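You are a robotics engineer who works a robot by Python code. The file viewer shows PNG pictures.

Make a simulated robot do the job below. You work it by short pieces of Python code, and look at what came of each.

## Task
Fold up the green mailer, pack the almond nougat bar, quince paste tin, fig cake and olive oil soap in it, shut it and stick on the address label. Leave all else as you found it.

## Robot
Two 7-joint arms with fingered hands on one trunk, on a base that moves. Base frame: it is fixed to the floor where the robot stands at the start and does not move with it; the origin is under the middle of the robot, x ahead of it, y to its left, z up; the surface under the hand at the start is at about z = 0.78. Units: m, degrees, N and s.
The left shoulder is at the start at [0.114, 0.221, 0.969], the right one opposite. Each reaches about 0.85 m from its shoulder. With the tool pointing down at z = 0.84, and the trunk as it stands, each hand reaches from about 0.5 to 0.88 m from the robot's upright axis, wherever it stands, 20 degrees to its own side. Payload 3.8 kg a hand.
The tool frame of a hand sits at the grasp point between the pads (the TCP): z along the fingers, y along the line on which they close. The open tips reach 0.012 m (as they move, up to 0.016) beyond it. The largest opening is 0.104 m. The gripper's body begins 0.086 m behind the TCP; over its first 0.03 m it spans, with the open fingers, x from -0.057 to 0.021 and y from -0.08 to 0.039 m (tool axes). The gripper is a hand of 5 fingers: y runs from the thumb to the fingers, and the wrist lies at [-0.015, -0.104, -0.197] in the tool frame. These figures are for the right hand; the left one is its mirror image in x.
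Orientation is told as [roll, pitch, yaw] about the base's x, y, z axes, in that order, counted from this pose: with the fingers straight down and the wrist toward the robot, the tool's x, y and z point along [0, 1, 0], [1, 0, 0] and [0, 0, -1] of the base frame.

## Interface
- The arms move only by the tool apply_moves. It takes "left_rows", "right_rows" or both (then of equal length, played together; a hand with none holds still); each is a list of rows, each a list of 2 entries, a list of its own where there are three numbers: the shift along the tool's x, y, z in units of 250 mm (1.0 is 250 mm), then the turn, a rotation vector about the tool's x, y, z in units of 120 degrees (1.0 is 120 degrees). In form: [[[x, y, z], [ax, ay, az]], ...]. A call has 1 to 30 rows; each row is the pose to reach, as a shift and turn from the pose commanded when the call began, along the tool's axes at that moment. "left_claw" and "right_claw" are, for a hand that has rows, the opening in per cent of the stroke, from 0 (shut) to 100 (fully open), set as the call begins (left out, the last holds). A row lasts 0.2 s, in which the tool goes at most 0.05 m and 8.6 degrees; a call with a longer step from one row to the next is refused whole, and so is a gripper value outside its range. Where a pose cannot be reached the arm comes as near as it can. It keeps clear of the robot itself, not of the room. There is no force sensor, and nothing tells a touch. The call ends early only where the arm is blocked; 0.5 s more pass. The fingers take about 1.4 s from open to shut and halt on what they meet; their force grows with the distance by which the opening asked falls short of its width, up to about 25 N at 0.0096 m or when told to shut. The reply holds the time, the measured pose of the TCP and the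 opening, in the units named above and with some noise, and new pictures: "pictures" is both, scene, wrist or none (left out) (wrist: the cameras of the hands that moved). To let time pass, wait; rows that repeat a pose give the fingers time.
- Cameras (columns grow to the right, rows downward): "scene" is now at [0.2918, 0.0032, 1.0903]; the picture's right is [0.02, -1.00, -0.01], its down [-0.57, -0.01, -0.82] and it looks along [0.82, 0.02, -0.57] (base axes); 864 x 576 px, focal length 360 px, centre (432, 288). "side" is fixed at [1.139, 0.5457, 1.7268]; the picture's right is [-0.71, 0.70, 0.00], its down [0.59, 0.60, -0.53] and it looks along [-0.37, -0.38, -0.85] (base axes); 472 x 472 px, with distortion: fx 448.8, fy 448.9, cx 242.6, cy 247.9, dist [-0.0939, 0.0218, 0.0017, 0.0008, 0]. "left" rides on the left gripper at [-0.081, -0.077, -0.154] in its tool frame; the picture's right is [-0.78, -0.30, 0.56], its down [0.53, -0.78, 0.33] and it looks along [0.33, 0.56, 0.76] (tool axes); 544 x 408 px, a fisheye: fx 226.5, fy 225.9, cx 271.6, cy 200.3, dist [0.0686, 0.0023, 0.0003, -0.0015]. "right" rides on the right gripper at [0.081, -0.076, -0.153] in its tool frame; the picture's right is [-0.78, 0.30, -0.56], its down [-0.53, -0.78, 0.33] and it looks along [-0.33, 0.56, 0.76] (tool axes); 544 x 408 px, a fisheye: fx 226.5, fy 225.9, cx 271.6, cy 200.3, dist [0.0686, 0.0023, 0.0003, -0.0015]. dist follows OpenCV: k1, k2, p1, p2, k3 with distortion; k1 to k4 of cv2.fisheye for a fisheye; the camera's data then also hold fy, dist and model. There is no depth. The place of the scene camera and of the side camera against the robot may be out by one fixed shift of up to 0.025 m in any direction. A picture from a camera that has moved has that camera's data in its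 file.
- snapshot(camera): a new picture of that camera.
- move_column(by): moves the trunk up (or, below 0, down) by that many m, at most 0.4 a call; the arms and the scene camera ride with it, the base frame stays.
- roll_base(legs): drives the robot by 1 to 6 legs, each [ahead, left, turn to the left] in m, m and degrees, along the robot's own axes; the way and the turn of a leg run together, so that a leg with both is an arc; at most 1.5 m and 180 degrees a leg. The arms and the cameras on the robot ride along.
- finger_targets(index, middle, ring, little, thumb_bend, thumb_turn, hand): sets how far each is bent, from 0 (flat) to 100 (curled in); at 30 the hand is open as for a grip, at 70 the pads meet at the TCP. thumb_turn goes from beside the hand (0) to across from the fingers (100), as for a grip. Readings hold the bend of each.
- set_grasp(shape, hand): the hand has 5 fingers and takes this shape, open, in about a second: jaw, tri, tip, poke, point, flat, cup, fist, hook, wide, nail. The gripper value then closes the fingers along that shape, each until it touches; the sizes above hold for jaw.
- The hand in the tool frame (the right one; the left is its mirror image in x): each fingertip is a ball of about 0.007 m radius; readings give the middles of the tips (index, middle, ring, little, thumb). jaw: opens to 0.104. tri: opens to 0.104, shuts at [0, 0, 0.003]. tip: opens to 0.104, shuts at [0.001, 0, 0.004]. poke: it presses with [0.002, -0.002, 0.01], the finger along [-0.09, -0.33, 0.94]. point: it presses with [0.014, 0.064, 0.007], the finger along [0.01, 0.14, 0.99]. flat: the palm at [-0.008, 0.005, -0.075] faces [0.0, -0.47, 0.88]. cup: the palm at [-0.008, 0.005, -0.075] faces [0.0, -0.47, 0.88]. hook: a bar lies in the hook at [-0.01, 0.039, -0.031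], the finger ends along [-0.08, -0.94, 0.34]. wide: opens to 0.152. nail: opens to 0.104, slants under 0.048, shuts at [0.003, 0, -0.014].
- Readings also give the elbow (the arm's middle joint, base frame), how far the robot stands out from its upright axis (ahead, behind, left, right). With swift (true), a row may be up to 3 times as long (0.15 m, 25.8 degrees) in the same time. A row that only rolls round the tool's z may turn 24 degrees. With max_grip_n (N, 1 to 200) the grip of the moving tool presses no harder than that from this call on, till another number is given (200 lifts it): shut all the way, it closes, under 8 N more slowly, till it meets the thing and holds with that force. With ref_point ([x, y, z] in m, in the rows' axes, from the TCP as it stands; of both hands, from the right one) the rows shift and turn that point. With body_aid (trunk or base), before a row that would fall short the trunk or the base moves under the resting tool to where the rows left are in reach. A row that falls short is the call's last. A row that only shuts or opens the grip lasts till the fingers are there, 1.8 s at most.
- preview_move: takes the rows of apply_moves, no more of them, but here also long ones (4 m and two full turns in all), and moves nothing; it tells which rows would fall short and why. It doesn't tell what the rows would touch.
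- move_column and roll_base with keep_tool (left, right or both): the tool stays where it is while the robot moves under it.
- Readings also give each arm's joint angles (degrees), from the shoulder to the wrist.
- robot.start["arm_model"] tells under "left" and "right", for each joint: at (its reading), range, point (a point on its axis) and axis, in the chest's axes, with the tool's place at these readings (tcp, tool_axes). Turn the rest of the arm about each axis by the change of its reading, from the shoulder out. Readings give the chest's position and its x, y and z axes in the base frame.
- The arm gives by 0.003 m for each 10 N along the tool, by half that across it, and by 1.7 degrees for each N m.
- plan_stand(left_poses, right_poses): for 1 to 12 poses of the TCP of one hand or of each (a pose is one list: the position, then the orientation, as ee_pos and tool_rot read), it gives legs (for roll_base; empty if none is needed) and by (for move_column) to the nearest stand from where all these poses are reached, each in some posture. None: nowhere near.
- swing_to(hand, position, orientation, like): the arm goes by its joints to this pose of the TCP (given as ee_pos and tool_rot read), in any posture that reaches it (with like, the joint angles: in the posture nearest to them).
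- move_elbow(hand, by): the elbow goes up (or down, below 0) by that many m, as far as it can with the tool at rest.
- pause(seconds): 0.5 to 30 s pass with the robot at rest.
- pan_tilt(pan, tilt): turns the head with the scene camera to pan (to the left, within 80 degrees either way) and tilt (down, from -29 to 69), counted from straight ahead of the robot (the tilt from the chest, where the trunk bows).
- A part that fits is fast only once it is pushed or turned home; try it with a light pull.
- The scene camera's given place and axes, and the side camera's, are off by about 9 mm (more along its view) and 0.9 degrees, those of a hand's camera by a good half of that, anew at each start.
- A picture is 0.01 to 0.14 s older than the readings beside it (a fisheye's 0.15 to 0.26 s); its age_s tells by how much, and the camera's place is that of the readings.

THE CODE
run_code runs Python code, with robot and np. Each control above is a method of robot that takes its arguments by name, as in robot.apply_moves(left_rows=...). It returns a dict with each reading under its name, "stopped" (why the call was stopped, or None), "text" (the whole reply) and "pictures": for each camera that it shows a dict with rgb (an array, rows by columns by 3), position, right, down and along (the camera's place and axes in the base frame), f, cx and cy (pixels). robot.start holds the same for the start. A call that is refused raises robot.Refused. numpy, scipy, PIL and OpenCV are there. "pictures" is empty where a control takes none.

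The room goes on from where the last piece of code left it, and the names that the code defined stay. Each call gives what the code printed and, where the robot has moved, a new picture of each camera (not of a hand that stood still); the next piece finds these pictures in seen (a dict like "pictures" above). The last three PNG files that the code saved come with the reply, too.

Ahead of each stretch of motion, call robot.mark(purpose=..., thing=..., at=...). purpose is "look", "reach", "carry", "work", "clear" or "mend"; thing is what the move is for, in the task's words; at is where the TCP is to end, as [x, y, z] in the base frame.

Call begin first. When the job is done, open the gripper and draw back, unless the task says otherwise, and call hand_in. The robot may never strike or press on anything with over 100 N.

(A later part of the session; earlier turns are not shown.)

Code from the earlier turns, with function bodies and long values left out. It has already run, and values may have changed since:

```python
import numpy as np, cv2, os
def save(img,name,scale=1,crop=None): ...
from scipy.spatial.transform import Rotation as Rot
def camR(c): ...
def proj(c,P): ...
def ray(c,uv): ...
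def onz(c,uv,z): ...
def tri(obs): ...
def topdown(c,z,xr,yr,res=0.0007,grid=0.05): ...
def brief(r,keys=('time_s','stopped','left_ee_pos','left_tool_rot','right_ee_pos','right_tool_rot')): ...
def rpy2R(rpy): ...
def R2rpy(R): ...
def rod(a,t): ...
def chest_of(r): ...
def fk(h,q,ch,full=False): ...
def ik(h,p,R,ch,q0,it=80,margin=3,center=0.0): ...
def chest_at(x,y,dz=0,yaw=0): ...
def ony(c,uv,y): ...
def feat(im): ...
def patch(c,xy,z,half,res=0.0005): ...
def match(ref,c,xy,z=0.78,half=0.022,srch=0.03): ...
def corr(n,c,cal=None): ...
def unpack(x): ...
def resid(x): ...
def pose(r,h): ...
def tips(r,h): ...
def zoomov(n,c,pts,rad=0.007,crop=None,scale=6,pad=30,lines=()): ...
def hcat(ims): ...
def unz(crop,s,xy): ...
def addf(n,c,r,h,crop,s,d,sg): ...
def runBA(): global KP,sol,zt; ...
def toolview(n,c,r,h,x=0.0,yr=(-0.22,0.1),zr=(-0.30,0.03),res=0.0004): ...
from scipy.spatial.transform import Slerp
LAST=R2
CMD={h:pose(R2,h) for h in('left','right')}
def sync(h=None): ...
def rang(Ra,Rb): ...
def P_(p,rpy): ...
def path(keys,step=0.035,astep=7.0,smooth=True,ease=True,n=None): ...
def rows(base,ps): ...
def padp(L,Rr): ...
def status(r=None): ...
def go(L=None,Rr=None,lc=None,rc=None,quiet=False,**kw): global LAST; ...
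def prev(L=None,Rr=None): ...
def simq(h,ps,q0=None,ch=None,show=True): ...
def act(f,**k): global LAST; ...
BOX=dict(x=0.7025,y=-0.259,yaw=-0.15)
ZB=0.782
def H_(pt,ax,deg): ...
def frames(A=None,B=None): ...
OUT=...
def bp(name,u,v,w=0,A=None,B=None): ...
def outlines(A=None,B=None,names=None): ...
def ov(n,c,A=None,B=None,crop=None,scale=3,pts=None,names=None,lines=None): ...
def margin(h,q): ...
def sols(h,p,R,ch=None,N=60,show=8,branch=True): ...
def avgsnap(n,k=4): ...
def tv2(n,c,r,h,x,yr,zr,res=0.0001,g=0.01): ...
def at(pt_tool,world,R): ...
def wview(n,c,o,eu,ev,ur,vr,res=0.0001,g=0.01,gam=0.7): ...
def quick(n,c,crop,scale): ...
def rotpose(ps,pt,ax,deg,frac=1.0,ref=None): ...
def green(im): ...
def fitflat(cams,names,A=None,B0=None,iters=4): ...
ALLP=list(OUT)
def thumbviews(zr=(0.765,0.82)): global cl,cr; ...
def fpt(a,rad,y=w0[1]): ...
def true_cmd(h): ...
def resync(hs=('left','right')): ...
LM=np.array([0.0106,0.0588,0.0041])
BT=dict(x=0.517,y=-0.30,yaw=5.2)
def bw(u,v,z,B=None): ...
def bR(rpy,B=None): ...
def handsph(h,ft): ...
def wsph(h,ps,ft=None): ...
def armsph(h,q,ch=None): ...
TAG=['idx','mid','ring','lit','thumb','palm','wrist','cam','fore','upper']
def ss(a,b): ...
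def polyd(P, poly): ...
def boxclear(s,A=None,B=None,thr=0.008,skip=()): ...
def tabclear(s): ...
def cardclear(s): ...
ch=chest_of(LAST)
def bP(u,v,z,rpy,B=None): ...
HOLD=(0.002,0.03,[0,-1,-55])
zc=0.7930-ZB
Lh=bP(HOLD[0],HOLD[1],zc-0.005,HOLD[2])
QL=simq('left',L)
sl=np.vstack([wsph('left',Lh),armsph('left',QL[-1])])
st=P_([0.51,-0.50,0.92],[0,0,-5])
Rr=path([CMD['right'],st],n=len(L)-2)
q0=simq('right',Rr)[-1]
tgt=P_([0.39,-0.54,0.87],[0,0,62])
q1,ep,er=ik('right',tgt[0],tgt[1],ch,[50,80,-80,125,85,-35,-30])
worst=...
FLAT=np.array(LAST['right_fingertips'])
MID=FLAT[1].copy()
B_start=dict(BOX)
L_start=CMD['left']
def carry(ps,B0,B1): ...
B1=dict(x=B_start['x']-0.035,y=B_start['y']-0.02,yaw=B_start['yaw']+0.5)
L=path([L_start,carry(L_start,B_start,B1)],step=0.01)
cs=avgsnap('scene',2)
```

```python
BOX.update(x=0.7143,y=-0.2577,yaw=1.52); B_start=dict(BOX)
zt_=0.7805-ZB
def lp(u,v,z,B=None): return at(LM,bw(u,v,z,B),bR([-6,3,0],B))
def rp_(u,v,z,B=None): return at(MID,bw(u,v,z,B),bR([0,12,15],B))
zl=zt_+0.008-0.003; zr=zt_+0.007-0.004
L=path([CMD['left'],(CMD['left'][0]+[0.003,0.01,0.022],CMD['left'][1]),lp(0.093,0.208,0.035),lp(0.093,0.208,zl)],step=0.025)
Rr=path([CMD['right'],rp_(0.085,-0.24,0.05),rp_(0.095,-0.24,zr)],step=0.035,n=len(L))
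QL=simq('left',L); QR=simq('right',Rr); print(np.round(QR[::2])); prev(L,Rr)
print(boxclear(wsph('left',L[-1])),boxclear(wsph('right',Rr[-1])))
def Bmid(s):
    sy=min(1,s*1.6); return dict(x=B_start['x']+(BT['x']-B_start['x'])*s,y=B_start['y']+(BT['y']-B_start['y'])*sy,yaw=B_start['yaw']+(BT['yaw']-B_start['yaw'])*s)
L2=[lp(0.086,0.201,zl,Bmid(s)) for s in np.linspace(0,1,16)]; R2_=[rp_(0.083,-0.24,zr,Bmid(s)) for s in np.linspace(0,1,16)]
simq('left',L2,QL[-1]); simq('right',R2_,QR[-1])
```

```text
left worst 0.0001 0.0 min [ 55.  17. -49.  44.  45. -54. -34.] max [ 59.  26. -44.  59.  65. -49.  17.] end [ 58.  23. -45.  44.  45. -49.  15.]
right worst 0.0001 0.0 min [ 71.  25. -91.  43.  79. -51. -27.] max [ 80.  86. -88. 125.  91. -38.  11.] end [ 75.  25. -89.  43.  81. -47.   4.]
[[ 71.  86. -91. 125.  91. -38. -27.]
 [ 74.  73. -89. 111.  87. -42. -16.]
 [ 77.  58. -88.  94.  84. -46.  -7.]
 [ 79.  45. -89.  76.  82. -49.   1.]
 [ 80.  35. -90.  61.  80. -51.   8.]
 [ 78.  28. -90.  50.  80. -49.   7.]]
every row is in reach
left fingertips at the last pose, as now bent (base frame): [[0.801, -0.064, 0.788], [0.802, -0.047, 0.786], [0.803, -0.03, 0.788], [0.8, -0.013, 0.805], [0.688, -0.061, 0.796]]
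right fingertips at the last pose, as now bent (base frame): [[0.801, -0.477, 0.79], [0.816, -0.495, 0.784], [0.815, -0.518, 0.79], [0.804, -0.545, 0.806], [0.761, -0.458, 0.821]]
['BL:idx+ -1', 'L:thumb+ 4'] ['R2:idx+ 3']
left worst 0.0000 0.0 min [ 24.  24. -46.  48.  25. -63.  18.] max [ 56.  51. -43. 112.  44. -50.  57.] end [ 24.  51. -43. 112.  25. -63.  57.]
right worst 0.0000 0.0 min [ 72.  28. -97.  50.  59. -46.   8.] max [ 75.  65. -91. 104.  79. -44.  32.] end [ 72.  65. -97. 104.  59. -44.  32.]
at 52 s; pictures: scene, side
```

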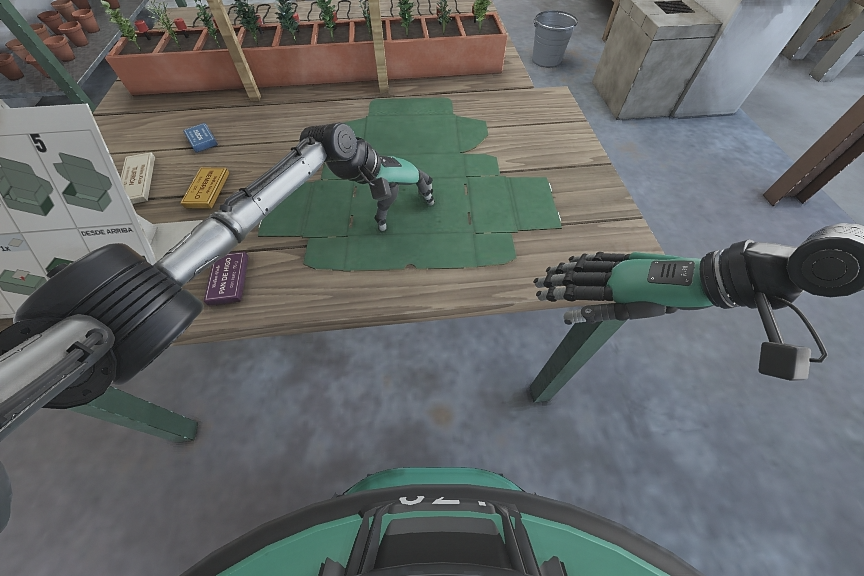

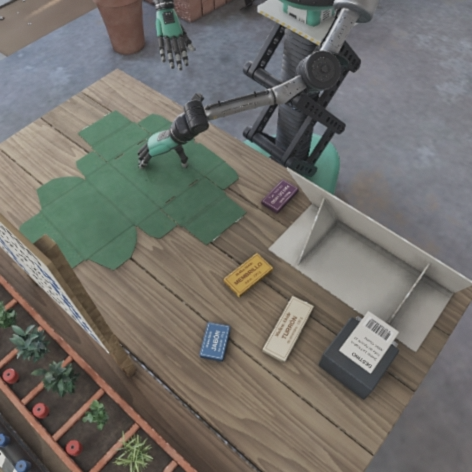

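```python
def lp(u,v,z,B=None): return at(LM,bw(u,v,z,B),bR([-8,3,0],B))
L=path([CMD['left'],(CMD['left'][0]+[0.003,0.01,0.022],CMD['left'][1]),lp(0.093,0.208,0.035),lp(0.093,0.208,zl)],step=0.025)
Rr=path([CMD['right'],rp_(0.085,-0.24,0.05),rp_(0.095,-0.24,zr)],step=0.035,n=len(L))
robot.mark(purpose="mend",thing="green mailer",at=L[-1][0].tolist())
go(L,Rr); print(tips(LAST,'left')[:3],tips(LAST,'right')[:3])
robot.mark(purpose="carry",thing="green mailer",at=lp(0.086,0.201,zl,BT)[0].tolist())
ss_=[0,0.05,0.11,0.18,0.25]
go([lp(0.086,0.201,zl,Bmid(s)) for s in ss_],[rp_(0.083,-0.24,zr,Bmid(s)) for s in ss_]); print(tips(LAST,'left')[:3],tips(LAST,'right')[:3])
cs=avgsnap('scene',2); print(Bmid(0.25)); b=fitflat([('scene',cs)],ALLP,B0=Bmid(0.25)); save(ov('scene',cs,B=b),'a.png')
```

```text
NOTE ["left joints allow a turn about the tool's z of: [20.0, -50.0]", "right joints allow a turn about the tool's z of: [60.0, -10.0]"]
left [ 0.7424 -0.0587  0.7966] [-7.8, 2.2, 1.5] err mm [-1.2  0.1  2.5] 0.8deg w 0.1015 jaw q [ 57.  24. -44.  45.  47. -48.  14.]
right [ 0.7105 -0.5145  0.7885] [0.0, 11.9, 16.5] err mm [0.8 0.9 1.2] 0.1deg w 0.0962 flat q [ 74.  24. -88.  42.  80. -47.   3.]
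t 55.4 stopped None
[[ 0.8002 -0.0636  0.7932]
 [ 0.8005 -0.0472  0.7889]
 [ 0.8019 -0.0301  0.7906]] [[ 0.8025 -0.4756  0.7925]
 [ 0.8183 -0.4931  0.7861]
 [ 0.8151 -0.5172  0.7923]]
NOTE ["left joints allow a turn about the tool's z of: [60.0, -80.0]", "right joints allow a turn about the tool's z of: [90.0, -50.0]"]
left [ 0.6854 -0.0822  0.7961] [-8.0, 2.5, 2.2] err mm [1.  0.3 2. ] 0.6deg w 0.099 jaw q [ 46.  33. -44.  71.  39. -54.  30.]
right [ 0.6526 -0.5312  0.7856] [-0.4, 11.7, 17.2] err mm [ 0.1  1.6 -1.7] 0.5deg w 0.0962 flat q [ 75.  40. -93.  69.  73. -46.  17.]
t 56.9 stopped None
[[ 0.7432 -0.0864  0.7925]
 [ 0.7433 -0.07    0.788 ]
 [ 0.7445 -0.0529  0.7897]] [[ 0.744  -0.491   0.7899]
 [ 0.7597 -0.5092  0.7841]
 [ 0.7572 -0.5325  0.7899]]
{'x': 0.6649750000000001, 'y': -0.27462, 'yaw': 2.44}
{'x': np.float64(0.6698), 'y': np.float64(-0.2733), 'yaw': np.float64(2.4254)} n 211 med 0.13
scene crop (239, 85, 594, 311) scale 3
at 57 s; pictures: scene, right, left, side, a.png
```

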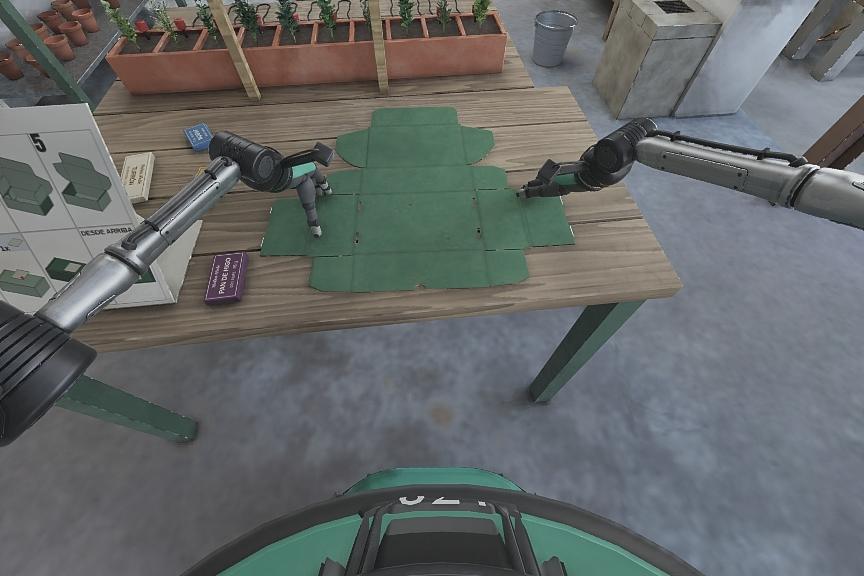

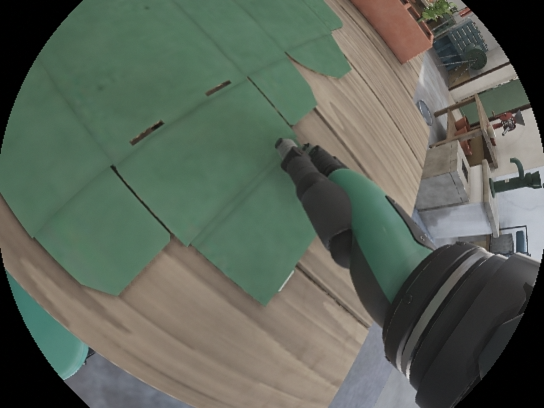

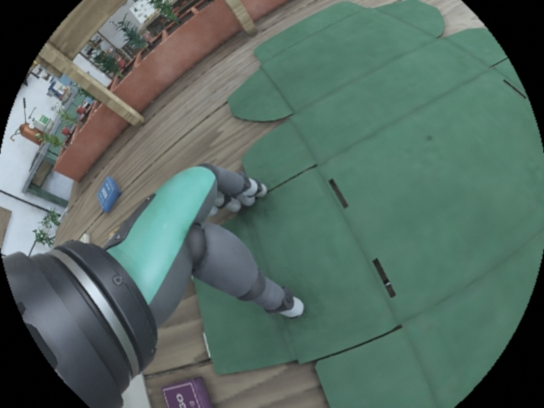

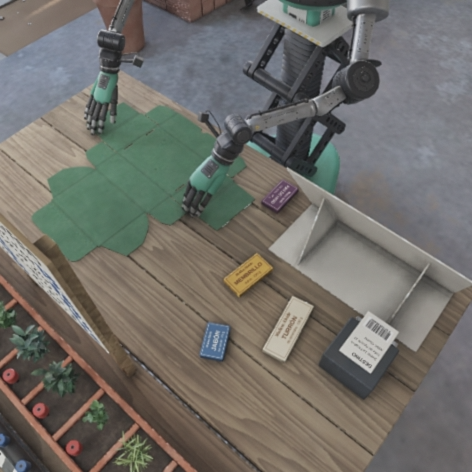

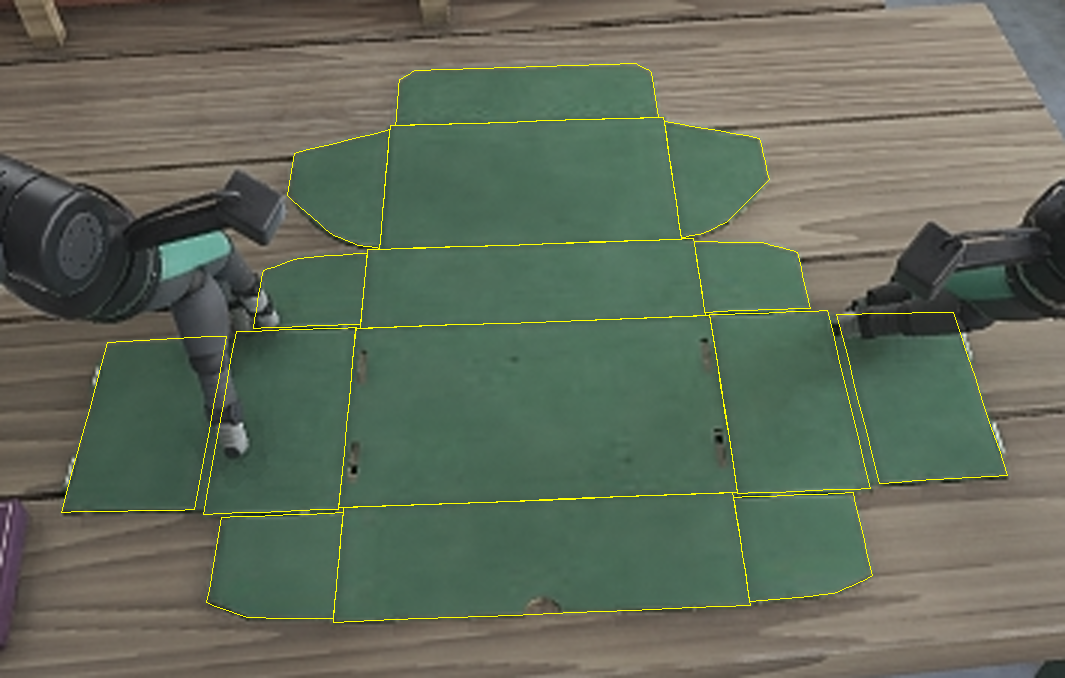

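```python
ss_=0.25+0.75*(lambda u:u-0.6*np.sin(2*np.pi*u)/(2*np.pi))(np.arange(1,12)/11)
go([lp(0.081,0.200,zl,Bmid(s)) for s in ss_],[rp_(0.078,-0.24,zr,Bmid(s)) for s in ss_]); print(tips(LAST,'left')[:3],tips(LAST,'right')[:3],LAST['right_fingertips'])
NOF=[k for k in ALLP if k[0]!='F']
cs=avgsnap('scene',2); b=fitflat([('scene',cs)],NOF,B0=BT); BOX.update(b); save(ov('scene',cs),'a.png'); fitflat([('side',seen['side'])],NOF)
```

```text
NOTE ["left joints allow a turn about the tool's z of: [210.0, -130.0]", "right joints allow a turn about the tool's z of: [160.0, -170.0]"]
left [ 0.5235 -0.1085  0.798 ] [-8.1, 2.6, 5.1] err mm [1.2 0.2 3.9] 0.4deg w 0.1038 jaw q [ 22.  53. -42. 114.  26. -61.  58.]
right [ 0.5129 -0.5589  0.7865] [0.1, 11.4, 20.4] err mm [ 0.9  0.1 -0.8] 0.6deg w 0.0962 flat q [ 72.  66. -96. 106.  58. -44.  32.]
t 59.6 stopped None
[[ 0.5814 -0.1098  0.7943]
 [ 0.5807 -0.0934  0.7898]
 [ 0.581  -0.0762  0.7914]] [[ 0.602  -0.5139  0.7914]
 [ 0.6187 -0.5319  0.785 ]
 [ 0.6174 -0.5545  0.7911]] [[0.0112, 0.0963, -0.0244], [-0.0115, 0.1067, -0.02], [-0.0323, 0.0966, -0.0242], [-0.0548, 0.0762, -0.0349], [0.0403, 0.0571, -0.047]]
{'x': np.float64(0.5192), 'y': np.float64(-0.2967), 'yaw': np.float64(4.3172)} n 123 med 0.14
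scene crop (229, 121, 627, 399) scale 3
{'x': np.float64(0.518), 'y': np.float64(-0.2676), 'yaw': np.float64(2.3334)} n 57 med 0.93
at 60 s; pictures: scene, right, left, side, a.png
```

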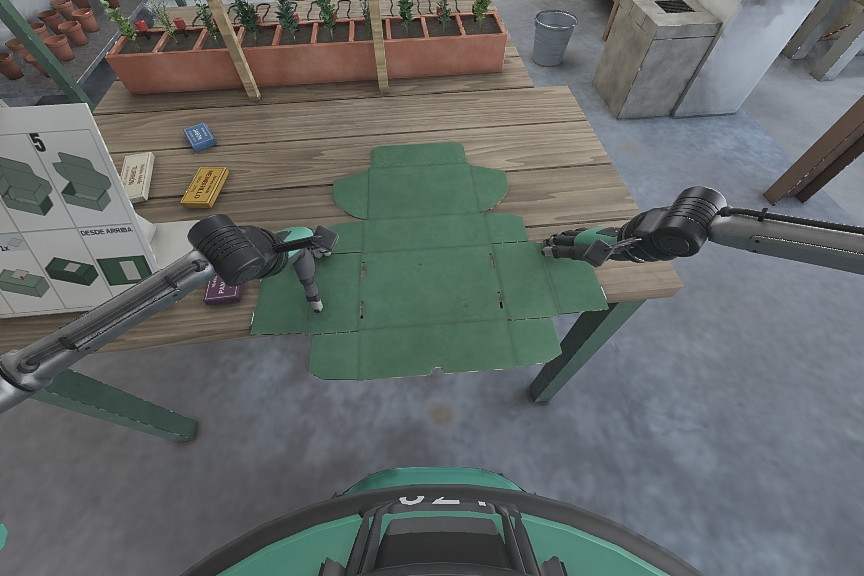

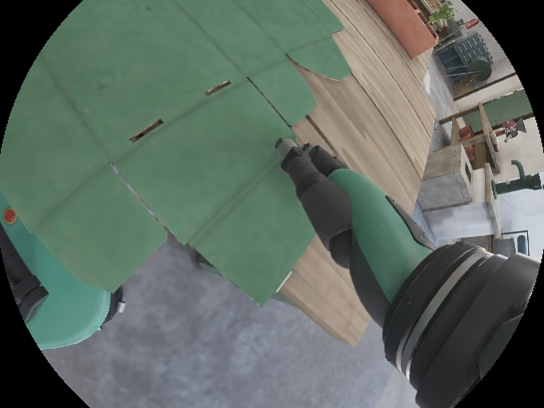

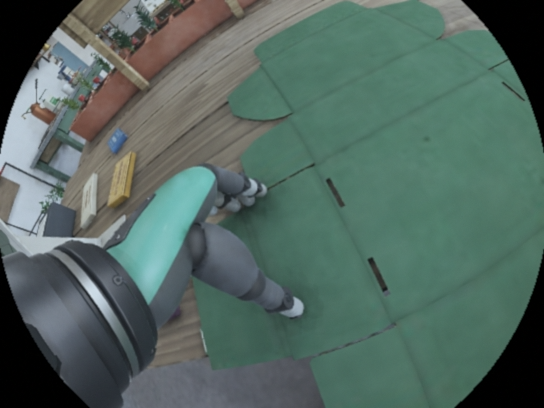

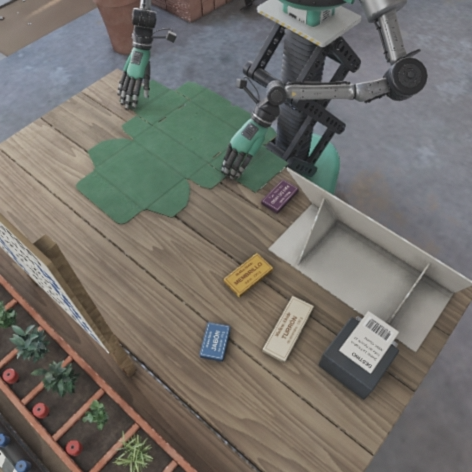

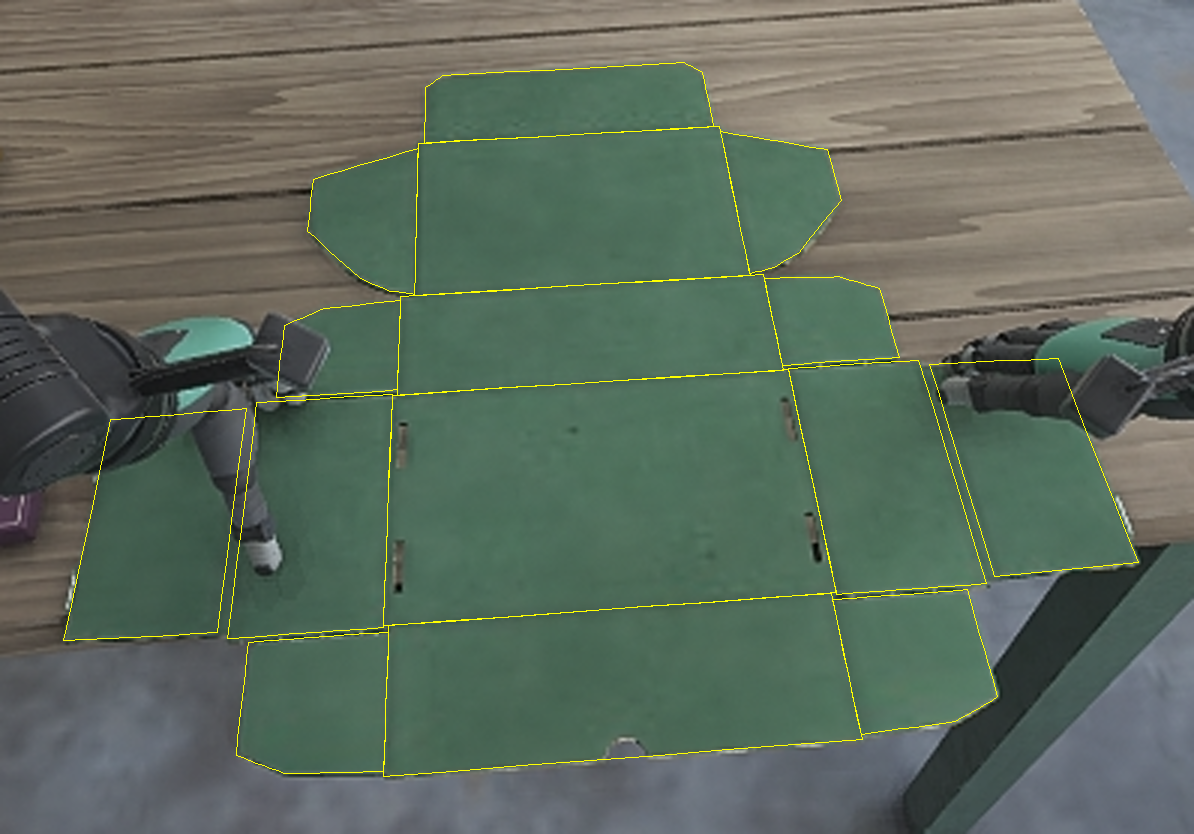

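```python
status()
def robclear(s,rx=None,ry=None):
    rx=LAST['robot x, y, heading'][0] if rx is None else rx; ry=LAST['robot x, y, heading'][1] if ry is None else ry
    x=s[:,0]-rx; y=s[:,1]-ry; z=s[:,2]
    d1=np.linalg.norm(np.maximum(np.stack([x-0.135,np.abs(y)-0.125,z-0.96],1),0),axis=1)
    d2=np.hypot(np.maximum(np.hypot(x,y)-0.19,0),np.maximum(1.03-z,0))
    d=np.minimum(d1,d2)-s[:,3]; i=d.argmin(); return d[i],TAG[int(s[i,4])]
def pdist(s,k,A,B=None):
    T=frames(A,B)[k]; Pp=(s[:,:3]-T[:3,3])@T[:3,:3]; d=polyd(Pp,OUT[k])-s[:,3]-0.001; i=d.argmin(); return d[i],TAG[int(s[i,4])],Pp[i]
def touch_angle(s,k,key,A0,lo=-20,hi=150,B=None):
    # smallest panel angle (coming down from hi) that is free of the hand
    for a in np.arange(hi,lo,-1.0):
        if pdist(s,k,{**A0,key:a},B)[0]<0: return a+1
    return None
def Rflat(yaw,pitch,spin):
    R=bR([0,pitch,yaw]); ax=R@np.array([0,0.86,0.51]); return rod(ax,np.radians(spin))@R
sF=handsph('right',FLAT)
res=[]
for dx in (0,-0.06):
  for yaw in (35,45,55,65,75):
    for pitch in (-10,-25,-40):
        for spin in (0,30,60):
            for v in (-0.10,-0.06,-0.02):
                R=Rflat(yaw,pitch,spin); ok=True; m=[]
                for a in (-12,20,60,105):
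                    ps=at(MID,bp('F',-0.079-0.064,v,-0.009,A=dict(F=a)),R); s=sF.copy(); s[:,:3]=ps[0]+s[:,:3]@R.T
                    rc=robclear(s,LAST['robot x, y, heading'][0]+dx)[0]
                    ta=touch_angle(s,'F','F',{},lo=a-6,hi=a+30) if a>-12 else None
                    if a==-12: e=min(pdist(s,'F',{})[0],pdist(s,'FR',{})[0],0.02)+0.006
                    else: e=pdist(s,'FR',dict(F=ta or a))[0]
                    m.append((rc,e,tabclear(s)[0],(ta or a)-a))
                m=np.array(m); res.append((min(m[:,0].min()-0.02,m[:,1].min(),m[:,2].min()),dx,yaw,pitch,spin,v,m[:,0].min(),m[:,1].min(),m[:,3]))
for dx in (0,-0.06):
    for r_ in sorted([r for r in res if r[1]==dx],key=lambda t:-t[0])[:6]: print(np.round(r_[:8],3),r_[8])
```

```text
left [ 0.5235 -0.1085  0.798 ] [-8.1, 2.6, 5.1] err mm [1.2 0.2 3.9] 0.4deg w 0.1038 jaw q [ 22.  53. -42. 114.  26. -61.  58.]
right [ 0.5129 -0.5589  0.7865] [0.1, 11.4, 20.4] err mm [ 0.9  0.1 -0.8] 0.6deg w 0.0962 flat q [ 72.  66. -96. 106.  58. -44.  32.]
t 59.6 stopped None
[  0.011   0.     55.    -40.     30.     -0.02    0.05    0.011] [ 0.  0.  3. 28.]
[  0.011   0.     65.    -40.     30.     -0.02    0.085   0.011] [ 0.  0.  8. 31.]
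[  0.008   0.     65.    -40.      0.     -0.02    0.064   0.008] [ 0.  4. 23. 23.]
[  0.007   0.     55.    -40.      0.     -0.02    0.027   0.015] [ 0.  2. 13. 16.]
[  0.007   0.     55.    -25.     30.     -0.02    0.035   0.007] [ 0.  2.  2. 17.]
[  0.007   0.     45.    -40.     30.     -0.06    0.052   0.007] [ 0.  0.  0. 18.]
[  0.015  -0.06   55.    -40.      0.     -0.02    0.038   0.015] [ 0.  2. 13. 16.]
[  0.011  -0.06   55.    -40.     30.     -0.02    0.068   0.011] [ 0.  0.  3. 28.]
[  0.011  -0.06   65.    -40.     30.     -0.02    0.113   0.011] [ 0.  0.  8. 31.]
[  0.008  -0.06   65.    -40.      0.     -0.02    0.084   0.008] [ 0.  4. 23. 23.]
[  0.007  -0.06   55.    -25.     30.     -0.02    0.062   0.007] [ 0.  2.  2. 17.]
[  0.007  -0.06   45.    -40.     30.     -0.06    0.059   0.007] [ 0.  0.  0. 18.]
at 60 s; pictures: none, as the robot has not moved
```

```python
def fw(a,rad=0.064,v=-0.03,w=-0.009):
    f=lambda y:np.interp(a,[-12,20,60,105],y)
    return at(MID,bp('F',-0.079-rad,v,w,A=dict(F=a)),Rflat(f([55,55,50,42]),f([-38,-33,-22,-10]),30))
Lh=bP(0.004,0.035,zc-0.005,[0,-1,-55])
L=path([CMD['left'],(CMD['left'][0]+[0.002,0.0,0.025],CMD['left'][1]),(Lh[0]+[0,0.005,0.025],Lh[1]),Lh],step=0.025)
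pre=fw(-12); out=(pre[0]+[-0.05,-0.035,0.0],pre[1])
k1=(CMD['right'][0]+[0.0,-0.003,0.03],CMD['right'][1]); k2=at(MID,bw(-0.15,-0.19,0.075),Rflat(45,-10,15)); k3=at(MID,bw(-0.195,-0.085,0.02),Rflat(55,-30,30))
Rr=path([CMD['right'],k1,k2,k3,out,pre],step=0.035)
QL=simq('left',L); QR=simq('right',Rr); print(len(L),len(Rr))
def check(L=None,Rr=None,A=None,B=None,every=1,thr=0.008,ftl=None,ftr=None,QL=None,QR=None):
    n=max(len(L or []),len(Rr or [])); L=L or [CMD['left']]; Rr=Rr or [CMD['right']]
    QL=simq('left',L) if QL is None else QL; QR=simq('right',Rr) if QR is None else QR
    for i in sorted(set(list(range(0,n,every))+[n-1])):
        il,ir=min(i,len(L)-1),min(i,len(Rr)-1); a=A(i) if callable(A) else A; b=B(i) if callable(B) else B
        sl=np.vstack([wsph('left',L[il],ftl),armsph('left',QL[il])]); sr=np.vstack([wsph('right',Rr[ir],ftr),armsph('right',QR[ir])]); msg=[]
        d=ss(sl,sr)
        if d[0]<0.025: msg.append('hands %.0f %s/%s'%(d[0]*1000,d[1],d[2]))
        for nm,s in(('L',sl),('R',sr)):
            bc=boxclear(s,a,b,thr)
            if bc: msg.append(nm+str(bc))
            for f,t,w in((tabclear,0.006,'tab'),(cardclear,0.03,'card')):
                d=f(s)
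                if d[0]<t: msg.append('%s %s %.0f %s'%(nm,w,d[0]*1000,d[1]))
            d=robclear(s[s[:,4]<8])
            if d[0]<0.03: msg.append('%s body %.0f %s'%(nm,d[0]*1000,d[1]))
        if msg: print(i,' | '.join(msg))
check(L,Rr); prev(L,Rr)
angs=[-6,0,7,15,25,36,48,60,72,84,94,102,108]; Ra=[fw(a) for a in angs]
check([Lh],Ra,A=lambda i:dict(F=max(0,angs[i])),QL=QL[-1:],QR=simq('right',Ra,QR[-1]))
```

```text
left worst 0.0001 0.0 min [ 24.  38. -60. 101.  28. -63.   2.] max [ 41.  54. -42. 115.  49. -51.  58.] end [ 40.  38. -60. 101.  47. -51.   2.]
right worst 0.1259 19.7 min [  -9.   49. -146.   91.   61.  -47. -115.] max [ 92. 108. -46. 133. 163. -14.  30.] end [  -4.   49.  -48.   91.  159.  -38. -112.]
12 17
left worst 0.0001 0.0 min [ 24.  38. -60. 101.  28. -63.   2.] max [ 41.  54. -42. 115.  49. -51.  58.] end [ 40.  38. -60. 101.  47. -51.   2.]
right worst 0.1259 19.7 min [  -9.   49. -146.   91.   61.  -47. -115.] max [ 92. 108. -46. 133. 163. -14.  30.] end [  -4.   49.  -48.   91.  159.  -38. -112.]
11 L['base:thumb+ -6'] | L tab -4 thumb
12 L['base:thumb+ -6'] | L tab -4 thumb
13 L['base:thumb+ -6'] | L tab -4 thumb
14 L['base:thumb+ -6'] | L tab -4 thumb
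15 L['base:thumb+ -6'] | L tab -4 thumb
16 L['base:thumb+ -6'] | L tab -4 thumb | R['F:idx- 5']
every row is in reach
left fingertips at the last pose, as now bent (base frame): [[0.552, -0.31, 0.786], [0.566, -0.3, 0.785], [0.58, -0.29, 0.789], [0.589, -0.278, 0.808], [0.483, -0.216, 0.785]]
right fingertips at the last pose, as now bent (base frame): [[0.359, -0.338, 0.769], [0.382, -0.338, 0.761], [0.394, -0.354, 0.748], [0.399, -0.383, 0.733], [0.314, -0.365, 0.777]]
right worst 0.0001 0.0 min [  -5.   51. -140.   94.  151.  -36. -111.] max [ 95.  74. -48. 132. 163.  17. -61.] end [  95.   62. -140.  131.  163.   17.  -61.]
0 L['base:thumb+ -6'] | L tab -4 thumb | R['F:idx- -2']
1 L['base:thumb+ -6'] | L tab -4 thumb | R['F:idx+ -5']
2 L['base:thumb+ -6'] | L tab -4 thumb | R['F:idx- -4']
3 L['base:thumb+ -6'] | L tab -4 thumb | R['F:idx- -1']
4 L['base:thumb+ -6'] | L tab -4 thumb | R['F:mid- -0']
5 L['base:thumb+ -6'] | L tab -4 thumb | R['F:mid- -1']
6 L['base:thumb+ -6'] | L tab -4 thumb | R['F:mid- -1']
7 L['base:thumb+ -6'] | L tab -4 thumb | R['F:mid- -1'] | R body 25 cam
8 L['base:thumb+ -6'] | L tab -4 thumb | R['F:ring- -2'] | R body 19 cam
9 L['base:thumb+ -6'] | L tab -4 thumb | R['F:ring- -2'] | R body 25 cam
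10 L['base:thumb+ -6'] | L tab -4 thumb | R['F:ring- -3'] | R body 28 cam
11 L['base:thumb+ -6'] | L tab -4 thumb | R['F:ring- -3'] | R body 26 cam
12 L['base:thumb+ -6'] | L tab -4 thumb | R['F:ring- -3'] | R body 28 cam
at 60 s; pictures: scene, side
```

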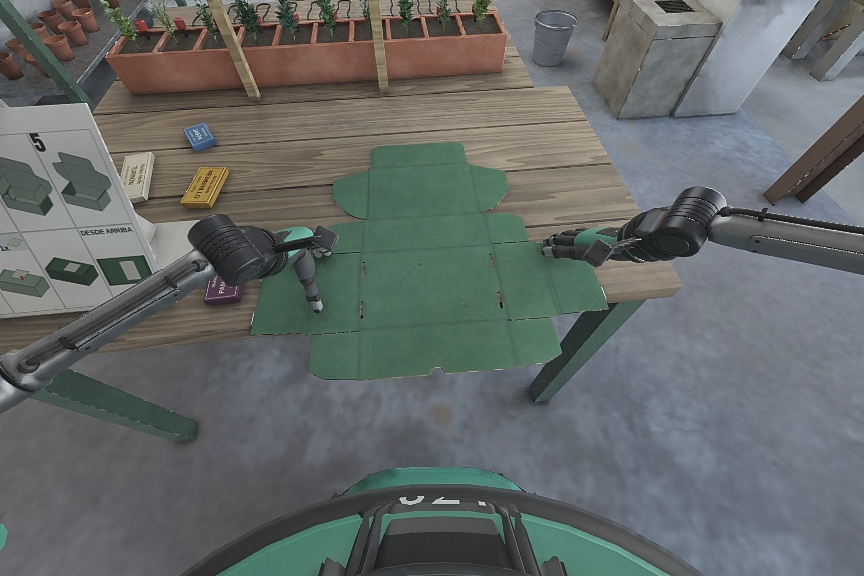

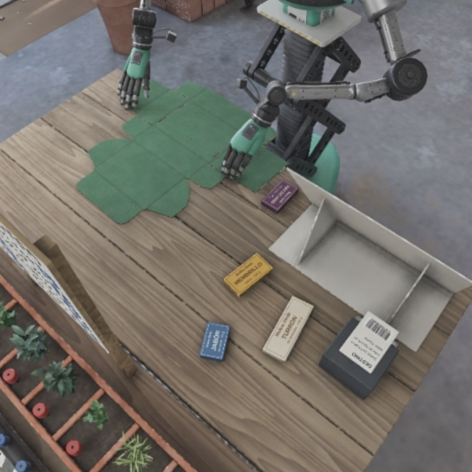

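```python
ch=chest_of(LAST)
def simd(h,ps,q0=None,start=None,sub=4):
    # dense least-change IK, reports margin, largest joint step per row, min |q6|
    q=np.array(q0 if q0 is not None else LAST[h+'_joint angles']); pv=start or fk(h,q,chest_of(LAST)); Q=[]; w=0; st=0
    for p in ps:
        qa=q.copy(); sl=Slerp([0,1],Rot.from_matrix([pv[1],p[1]]))
        for t in np.arange(1,sub+1)/sub:
            q,ep,er=ik(h,pv[0]*(1-t)+p[0]*t,sl(t).as_matrix(),chest_of(LAST),q,it=12,margin=1)
        w=max(w,ep+er*0.002); st=max(st,np.abs(q-qa).max()); Q.append(q); pv=p
    Q=np.array(Q); return Q,w,st,min(margin(h,q) for q in Q)
out_=[]
for yw in ([55,55,50,42],[65,65,62,58],[75,75,70,65]):
  for pt in ([-38,-33,-22,-10],[-28,-22,-10,0],[-18,-12,0,5]):
    for spin in (0,15,30,45):
        def fw_(a,rad=0.064,v=-0.02,w=-0.009):
            f=lambda y:np.interp(a,[-12,20,60,105],y)
            return at(MID,bp('F',-0.079-rad,v,w,A=dict(F=a)),Rflat(f(yw),f(pt),spin))
        pre=fw_(-16); o=(pre[0]+[-0.045,-0.03,0.0],pre[1])
        k2=at(MID,bw(-0.14,-0.18,0.07),Rflat(yw[0]-5,5,spin*0.3)); k3=(o[0]+[0,-0.005,0.05],o[1])
        Rr=path([CMD['right'],k1,k2,k3,o,pre],step=0.035)+[fw_(a) for a in angs]
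        Q,w,st,mg=simd('right',Rr,sub=2)
        ear=[];tas=[];rb=[]
        for a in (-16,10,30,60,90,108):
            s=wsph('right',fw_(a)); rb.append(robclear(s)[0])
            ta=touch_angle(s,'F','F',{},lo=a-8,hi=a+45) or a; tas.append(ta-a); ear.append(pdist(s,'FR',dict(F=max(ta,0)))[0])
        out_.append((w,st,mg,yw[0],pt[0],spin,min(ear),min(rb),tas,np.round(Q[-1])))
for o in out_:
    if o[0]<0.002: print('step %.0f marg %.0f yaw %d pitch %d spin %d ear %.3f body %.3f'%o[1:8],np.round(o[8]),o[9])
```

```text
step 61 marg 1 yaw 55 pitch -18 spin 0 ear 0.001 body -0.001 [31. 20. 18. 16.  7.  4.] [ 110.   48. -141.  136.   29.  -38.   71.]
step 52 marg 5 yaw 55 pitch -18 spin 15 ear 0.001 body -0.003 [26. 14. 11. 10.  5.  3.] [  78.   62. -108.  135.   43.  -43.   53.]
step 55 marg 1 yaw 65 pitch -38 spin 15 ear -0.001 body 0.052 [ 7.  1.  2. 17. 16. 13.] [  79.   67. -116.  124.   72.  -14.    4.]
step 36 marg 1 yaw 65 pitch -38 spin 30 ear 0.006 body 0.064 [10.  3.  1.  6. 13. 13.] [ 62.  69. -98. 122.  97. -20. -10.]
step 38 marg 1 yaw 65 pitch -38 spin 45 ear 0.012 body 0.083 [13.  7.  2.  1.  6. 10.] [ 55.  69. -89. 119. 113. -24. -14.]
step 41 marg 1 yaw 65 pitch -28 spin 30 ear -0.000 body 0.056 [15. 10.  9.  9. 11.  9.] [  83.   65. -113.  125.   85.  -27.   13.]
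step 34 marg 1 yaw 65 pitch -28 spin 45 ear 0.001 body 0.069 [18.  9.  4.  1.  4.  6.] [  74.   67. -103.  123.   97.  -29.   12.]
step 52 marg 1 yaw 65 pitch -18 spin 30 ear -0.001 body 0.039 [27. 20. 18. 11. 10.  8.] [ 111.   54. -140.  125.   91.  -19.   21.]
step 18 marg 1 yaw 65 pitch -18 spin 45 ear 0.002 body 0.060 [28. 17. 13.  2.  4.  5.] [ 113.   52. -145.  124.  119.  -15.    8.]
step 45 marg 1 yaw 75 pitch -38 spin 0 ear -0.002 body 0.074 [ 8. 10. 24. 29. 21. 15.] [  78.   67. -113.  121.   80.  -16.  -22.]
step 29 marg 1 yaw 75 pitch -38 spin 15 ear -0.002 body 0.082 [ 8.  5. 10. 25. 22. 17.] [  72.   67. -105.  119.  100.  -21.  -29.]
step 21 marg 1 yaw 75 pitch -38 spin 30 ear -0.000 body 0.096 [10.  5.  4. 16. 20. 18.] [  67.   67. -100.  116.  115.  -26.  -30.]
step 16 marg 1 yaw 75 pitch -38 spin 45 ear 0.000 body 0.111 [14.  8.  3.  2. 14. 16.] [ 63.  66. -96. 114. 126. -31. -27.]
step 34 marg 1 yaw 75 pitch -28 spin 0 ear -0.001 body 0.066 [22. 28. 30. 29. 20. 12.] [ 101.   60. -131.  125.   71.  -22.   -1.]
step 20 marg 1 yaw 75 pitch -28 spin 15 ear -0.001 body 0.069 [21. 21. 23. 26. 20. 15.] [ 104.   58. -134.  122.   92.  -20.   -6.]
step 15 marg 1 yaw 75 pitch -28 spin 30 ear -0.001 body 0.081 [22. 17. 18. 17. 17. 14.] [  95.   61. -124.  120.  106.  -26.   -9.]
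step 12 marg 1 yaw 75 pitch -28 spin 45 ear 0.000 body 0.097 [26. 17. 13.  9. 11. 11.] [  87.   63. -116.  118.  116.  -31.   -6.]
step 58 marg 1 yaw 75 pitch -18 spin 0 ear 0.000 body 0.057 [42. 40. 34. 30. 20. 10.] [ 103.   58. -130.  125.   72.  -29.    2.]
step 24 marg 1 yaw 75 pitch -18 spin 15 ear -0.004 body 0.056 [33. 36. 32. 26. 19. 14.] [ 114.   51. -143.  123.   94.  -20.    1.]
step 15 marg 9 yaw 75 pitch -18 spin 30 ear -0.000 body 0.065 [33. 29. 28. 19. 16. 12.] [ 109.   54. -137.  121.  109.  -24.   -3.]
step 13 marg 9 yaw 75 pitch -18 spin 45 ear -0.000 body 0.083 [37. 26. 22. 10.  9.  9.] [ 100.   58. -128.  119.  116.  -30.    1.]
at 60 s; pictures: none, as the robot has not moved
```

```python
import copy
def virt(dx,dy=0):
    V=dict(LAST); V['chest position']=(np.array(LAST['chest position'])+[dx,dy,0]).tolist(); V['robot x, y, heading']=(np.array(LAST['robot x, y, heading'])+[dx,dy,0]).tolist(); return V
REAL=LAST
for dx in (-0.12,-0.16):
  LAST=virt(dx); st=(CMD['right'][0]+[dx,0,0.035],CMD['right'][1]); qs=ik('right',st[0],st[1],chest_of(LAST),REAL['right_joint angles'])[0]
  for yw in (10,20,30):
    for pt in ([-15,-12,-5,0],[-5,-5,0,5]):
      for v in (-0.05,-0.08):
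        def fw_(a,rad=0.064,w=-0.009):
            return at(MID,bp('F',-0.079-rad,v,w,A=dict(F=a)),Rflat(yw,np.interp(a,[-12,20,60,105],pt),0))
        pre=fw_(-18); o=(pre[0]+[-0.035,-0.012,0.0],pre[1]); k3=(o[0]+[0,-0.03,0.06],o[1])
        Rr=path([st,k3,o,pre],step=0.035)+[fw_(a) for a in angs]
        Q,w,stp,mg=simd('right',Rr,q0=qs,start=st,sub=2); ear=[];tas=[];rb=[robclear(wsph('right',o))[0],robclear(wsph('right',k3))[0]]
        for a in (-18,10,30,60,90,108):
            s=wsph('right',fw_(a)); rb.append(robclear(s)[0])
            ta=touch_angle(s,'F','F',{},lo=a-8,hi=a+45) or a; tas.append(ta-a); ear.append(pdist(s,'FR',dict(F=max(ta,0)))[0])
        print(dx,yw,pt[0],v,'err %.3f step %.0f marg %.0f ear %.3f body %.3f'%(w,stp,mg,min(ear),min(rb)),np.round(tas),np.round(Q[-1]))
LAST=REAL
```

```text
-0.12 10 -15 -0.05 err 0.000 step 15 marg 8 ear 0.018 body -0.001 [14.  5.  1.  1.  0.  0.] [ 62.  46. -90. 122.  23. -68.  73.]
-0.12 10 -15 -0.08 err 0.000 step 18 marg 8 ear 0.007 body 0.011 [14.  5.  1.  1.  0.  0.] [ 64.  52. -92. 124.  24. -64.  72.]
-0.12 10 -5 -0.05 err 0.000 step 12 marg 7 ear 0.017 body 0.022 [19.  7.  2.  1.  1.  0.] [ 66.  45. -90. 121.  32. -70.  70.]
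-0.12 10 -5 -0.08 err 0.000 step 14 marg 6 ear 0.005 body 0.030 [19.  7.  2.  1.  1.  0.] [ 68.  51. -92. 122.  34. -66.  68.]
-0.12 20 -15 -0.05 err 0.000 step 18 marg 10 ear 0.012 body 0.005 [15.  6.  2.  1.  1.  0.] [ 68.  52. -94. 122.  28. -56.  63.]
-0.12 20 -15 -0.08 err 0.000 step 20 marg 10 ear 0.002 body 0.007 [15.  6.  2.  1.  1.  0.] [ 70.  57. -97. 123.  30. -52.  61.]
-0.12 20 -5 -0.05 err 0.000 step 13 marg 7 ear 0.009 body 0.023 [21.  9.  4.  1.  1.  0.] [ 71.  50. -94. 121.  38. -60.  58.]
-0.12 20 -5 -0.08 err 0.000 step 14 marg 8 ear 0.001 body 0.025 [21.  9.  4.  1.  1.  0.] [ 73.  56. -95. 122.  39. -56.  56.]
-0.12 30 -15 -0.05 err 0.000 step 20 marg 12 ear 0.003 body 0.009 [0. 8. 5. 4. 2. 0.] [  76.   56. -101.  120.   37.  -44.   50.]
-0.12 30 -15 -0.08 err 0.000 step 26 marg 13 ear -0.000 body 0.013 [17.  8.  4.  4.  2.  0.] [  79.   60. -105.  120.   39.  -40.   47.]
-0.12 30 -5 -0.05 err 0.000 step 12 marg 10 ear 0.003 body 0.025 [26. 13.  8.  4.  2.  1.] [ 76.  54. -98. 118.  46. -50.  44.]
-0.12 30 -5 -0.08 err 0.000 step 14 marg 11 ear -0.002 body 0.027 [24. 11.  6.  4.  2.  1.] [  78.   59. -100.  119.   49.  -47.   40.]
-0.16 10 -15 -0.05 err 0.000 step 16 marg 34 ear 0.018 body 0.158 [14.  5.  1.  1.  0.  0.] [ 72.  32. -89.  87.  41. -53.  56.]
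-0.16 10 -15 -0.08 err 0.000 step 19 marg 34 ear 0.007 body 0.164 [14.  5.  1.  1.  0.  0.] [ 73.  37. -90.  88.  43. -50.  53.]
-0.16 10 -5 -0.05 err 0.000 step 11 marg 33 ear 0.017 body 0.157 [19.  7.  2.  1.  1.  0.] [ 76.  31. -91.  84.  50. -56.  51.]
-0.16 10 -5 -0.08 err 0.000 step 13 marg 33 ear 0.005 body 0.163 [19.  7.  2.  1.  1.  0.] [ 77.  35. -91.  86.  52. -54.  49.]
-0.16 20 -15 -0.05 err 0.000 step 19 marg 36 ear 0.012 body 0.165 [15.  6.  2.  1.  1.  0.] [ 76.  36. -94.  86.  51. -43.  41.]
-0.16 20 -15 -0.08 err 0.000 step 20 marg 36 ear 0.002 body 0.167 [15.  6.  2.  1.  1.  0.] [ 77.  39. -95.  86.  54. -41.  38.]
-0.16 20 -5 -0.05 err 0.000 step 12 marg 35 ear 0.009 body 0.159 [21.  9.  4.  1.  1.  0.] [ 78.  34. -93.  83.  59. -48.  36.]
-0.16 20 -5 -0.08 err 0.000 step 12 marg 35 ear 0.001 body 0.168 [21.  9.  4.  1.  1.  0.] [ 79.  37. -94.  84.  61. -47.  32.]
-0.16 30 -15 -0.05 err 0.000 step 17 marg 40 ear 0.003 body 0.169 [0. 8. 5. 4. 2. 0.] [  81.   37. -100.   82.   68.  -35.   22.]
-0.16 30 -15 -0.08 err 0.000 step 17 marg 41 ear -0.000 body 0.171 [17.  8.  4.  4.  2.  0.] [  82.   40. -101.   82.   72.  -33.   16.]
-0.16 30 -5 -0.05 err 0.000 step 9 marg 39 ear 0.003 body 0.171 [26. 13.  8.  4.  2.  1.] [ 80.  35. -95.  79.  71. -43.  16.]
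-0.16 30 -5 -0.08 err 0.000 step 10 marg 39 ear -0.002 body 0.183 [24. 11.  6.  4.  2.  1.] [ 80.  38. -95.  79.  74. -42.  12.]
at 60 s; pictures: none, as the robot has not moved
```

```python
L=path([CMD['left'],(CMD['left'][0]+[0.002,0.0,0.025],CMD['left'][1]),(Lh[0]+[0,0.0,0.02],Lh[1])],step=0.025)
Rr=path([CMD['right'],(CMD['right'][0]+[0.0,0.0,0.03],CMD['right'][1]),(CMD['right'][0]+[0.0,0.07,0.06],bR([0,0,18]))],n=len(L))
robot.mark(purpose="reach",thing="green mailer's floor panel",at=Lh[0].tolist())
go(L,Rr)
robot.mark(purpose="reach",thing="green mailer's front wall",at=[0.29,-0.40,0.76])
r=act(robot.roll_base,legs=[[-0.17,0,0]],keep_tool='left'); print(r['stopped'],r['robot x, y, heading']); resync(); status()
def fw(a,rad=0.064,v=-0.05,w=-0.009):
    return at(MID,bp('F',-0.079-rad,v,w,A=dict(F=a)),Rflat(18,np.interp(a,[-12,20,60,105],[-17,-12,-5,0]),0))
cs=avgsnap('scene',2); b=fitflat([('scene',cs)],NOF); BOX.update(b)
Lh=bP(0.004,0.035,zc-0.005,[0,-1,-55])
L=path([CMD['left'],Lh],step=0.005)
pre=fw(-19); o=(pre[0]+[-0.035,-0.012,0.0],pre[1]); k3=(o[0]+[0,-0.012,0.06],o[1])
Rr=path([CMD['right'],k3,o,pre],step=0.03); check(L,Rr); prev(L,Rr)
```

```text
NOTE ["left joints allow a turn about the tool's z of: [170.0, -120.0]", "right joints allow a turn about the tool's z of: [130.0, -200.0]"]
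left [ 0.5215 -0.2621  0.8073] [-0.1, -0.7, -50.8] err mm [ 1.  -0.6 -0.7] 0.3deg w 0.1039 jaw q [ 40.  38. -58. 103.  48. -54.   2.]
right [ 0.5126 -0.4885  0.8457] [-0.2, 0.2, 22.4] err mm [ 0.6  0.5 -1.6] 0.3deg w 0.0962 flat q [ 72.  67. -93. 119.  42. -45.  48.]
t 62.3 stopped None
None [-0.1118, -0.3061, -0.1]
left cmd [ 0.5214 -0.2618  0.8086] [ -0.11  -0.8  -50.78] fit 0.0012 n 35 meas [0.5202, -0.2615, 0.8082] [-0.1, -0.9, -50.8]
right cmd [ 0.3425 -0.4882  0.8481] [-0.09  0.14 22.38] fit 0.0014 n 35 meas [0.3413, -0.4883, 0.8476] [-0.2, 0.1, 22.4]
left [ 0.5202 -0.2615  0.8082] [-0.1, -0.9, -50.8] err mm [-1.2  0.3 -0.4] 0.1deg w 0.1039 jaw q [ 60.  15. -56.  52.  67. -51. -29.]
right [ 0.3413 -0.4883  0.8476] [-0.2, 0.1, 22.4] err mm [-1.2 -0.1 -0.5] 0.1deg w 0.0962 flat q [ 72.  67. -93. 119.  42. -45.  48.]
t 66.2 stopped None
{'x': np.float64(0.5151), 'y': np.float64(-0.297), 'yaw': np.float64(4.6068)} n 125 med 0.13
left worst 0.0000 0.0 min [ 58.  15. -56.  52.  66. -51. -30.] max [ 59.  15. -56.  52.  67. -49. -29.] end [ 58.  15. -56.  52.  66. -49. -30.]
right worst 0.0000 0.0 min [ 40.  48. -96. 108. -31. -49.  54.] max [ 69.  68. -93. 130.  34. -44.  95.] end [ 43.  48. -95. 108. -26. -44.  93.]
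1 L['base:thumb+ 7']
2 L['base:thumb+ 2'] | L tab 4 thumb
3 L['base:thumb+ -3'] | L tab -0 thumb
4 L['base:thumb+ -6'] | L tab -4 thumb
5 L['base:thumb+ -6'] | L tab -4 thumb
6 L['base:thumb+ -6'] | L tab -4 thumb | R['F:mid- 6']
7 L['base:thumb+ -6'] | L tab -4 thumb
8 L['base:thumb+ -6'] | L tab -4 thumb
9 L['base:thumb+ -6'] | L tab -4 thumb | R['F:ring- 7']
every row is in reach
left fingertips at the last pose, as now bent (base frame): [[0.548, -0.31, 0.786], [0.562, -0.3, 0.785], [0.576, -0.29, 0.789], [0.585, -0.278, 0.808], [0.479, -0.216, 0.785]]
right fingertips at the last pose, as now bent (base frame): [[0.364, -0.342, 0.755], [0.383, -0.358, 0.753], [0.382, -0.382, 0.755], [0.369, -0.411, 0.76], [0.313, -0.332, 0.765]]
at 66 s; pictures: scene, right, left, side
```

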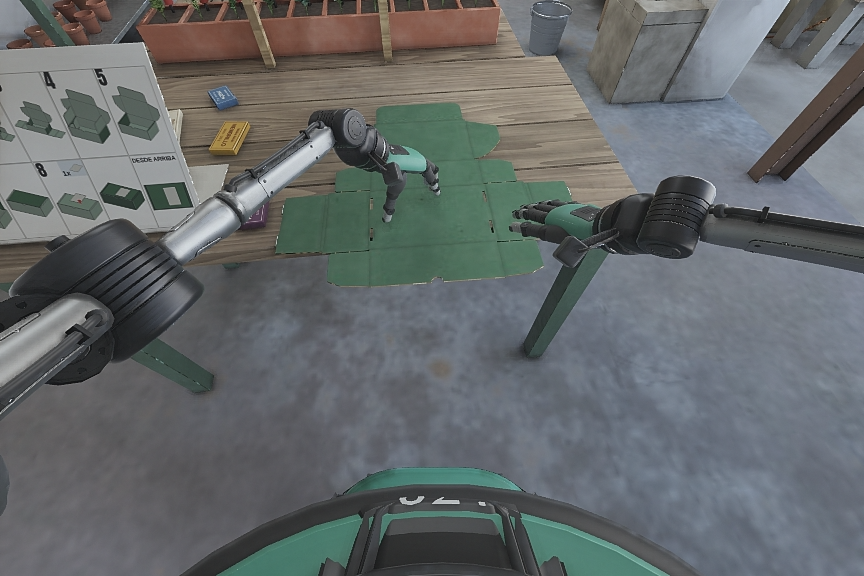

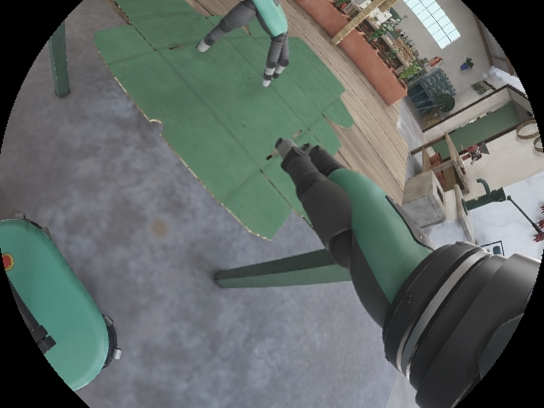

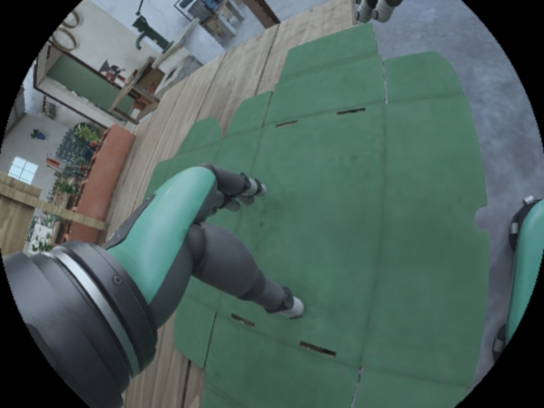

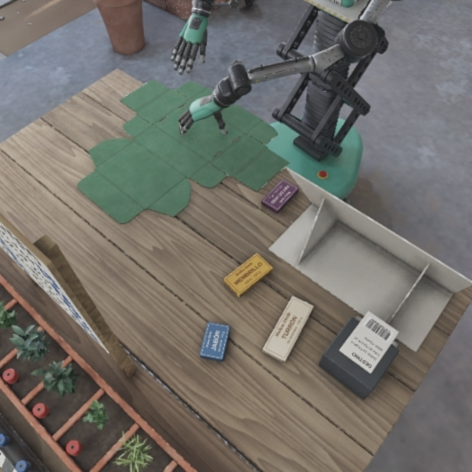

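```python
robot.mark(purpose="reach",thing="green mailer's front wall",at=pre[0].tolist())
go(L,Rr,quiet=True)
angs=[-12,-4,5,15,26,38,50,62,74,86,96,103,108]; Ra=[fw(a) for a in angs]
robot.mark(purpose="work",thing="green mailer's front wall",at=Ra[-1][0].tolist())
go(None,Ra); print(tips(LAST,'right'),LAST['right_bend'])
cl=avgsnap('left',2); cr=avgsnap('right',2); cs=avgsnap('scene',2)
save(hcat([ov('right',cr,A=dict(F=108),crop=(0,0,440,330),scale=2),ov('left',cl,A=dict(F=108),crop=(140,0,544,408),scale=2)]),'b.png')
save(ov('scene',cs,A=dict(F=108),scale=4),'a.png')
```

```text
NOTE ["left joints allow a turn about the tool's z of: [20.0, -110.0]", "right joints allow a turn about the tool's z of: [180.0, -310.0]"]
NOTE ["right joints allow a turn about the tool's z of: [130.0, -200.0]"]
left [ 0.5182 -0.2629  0.7932] [0.1, -1.1, -50.4] err mm [ 2.  -1.2  5.2] 0.1deg w 0.0935 jaw q [ 58.  14. -56.  52.  66. -49. -29.]
right [ 0.3469 -0.3827  0.8274] [0.3, 0.1, 22.6] err mm [-2.8  0.3  0.4] 0.3deg w 0.0962 flat q [ 68.  48. -91. 114.  33. -55.  59.]
t 71.9 stopped None
[[ 0.4316 -0.3355  0.8517]
 [ 0.4483 -0.3522  0.8478]
 [ 0.4461 -0.3756  0.8474]
 [ 0.4384 -0.4042  0.8619]
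 [ 0.3843 -0.3237  0.8745]] [0.0, 0.0, 2.0, 0.0, 32.0, 0.0]
right crop (0, 0, 440, 330) scale 2
left crop (140, 0, 544, 408) scale 2
scene crop (254, 82, 604, 273) scale 4
at 73 s; pictures: scene, right, left, side, b.png, a.png
```

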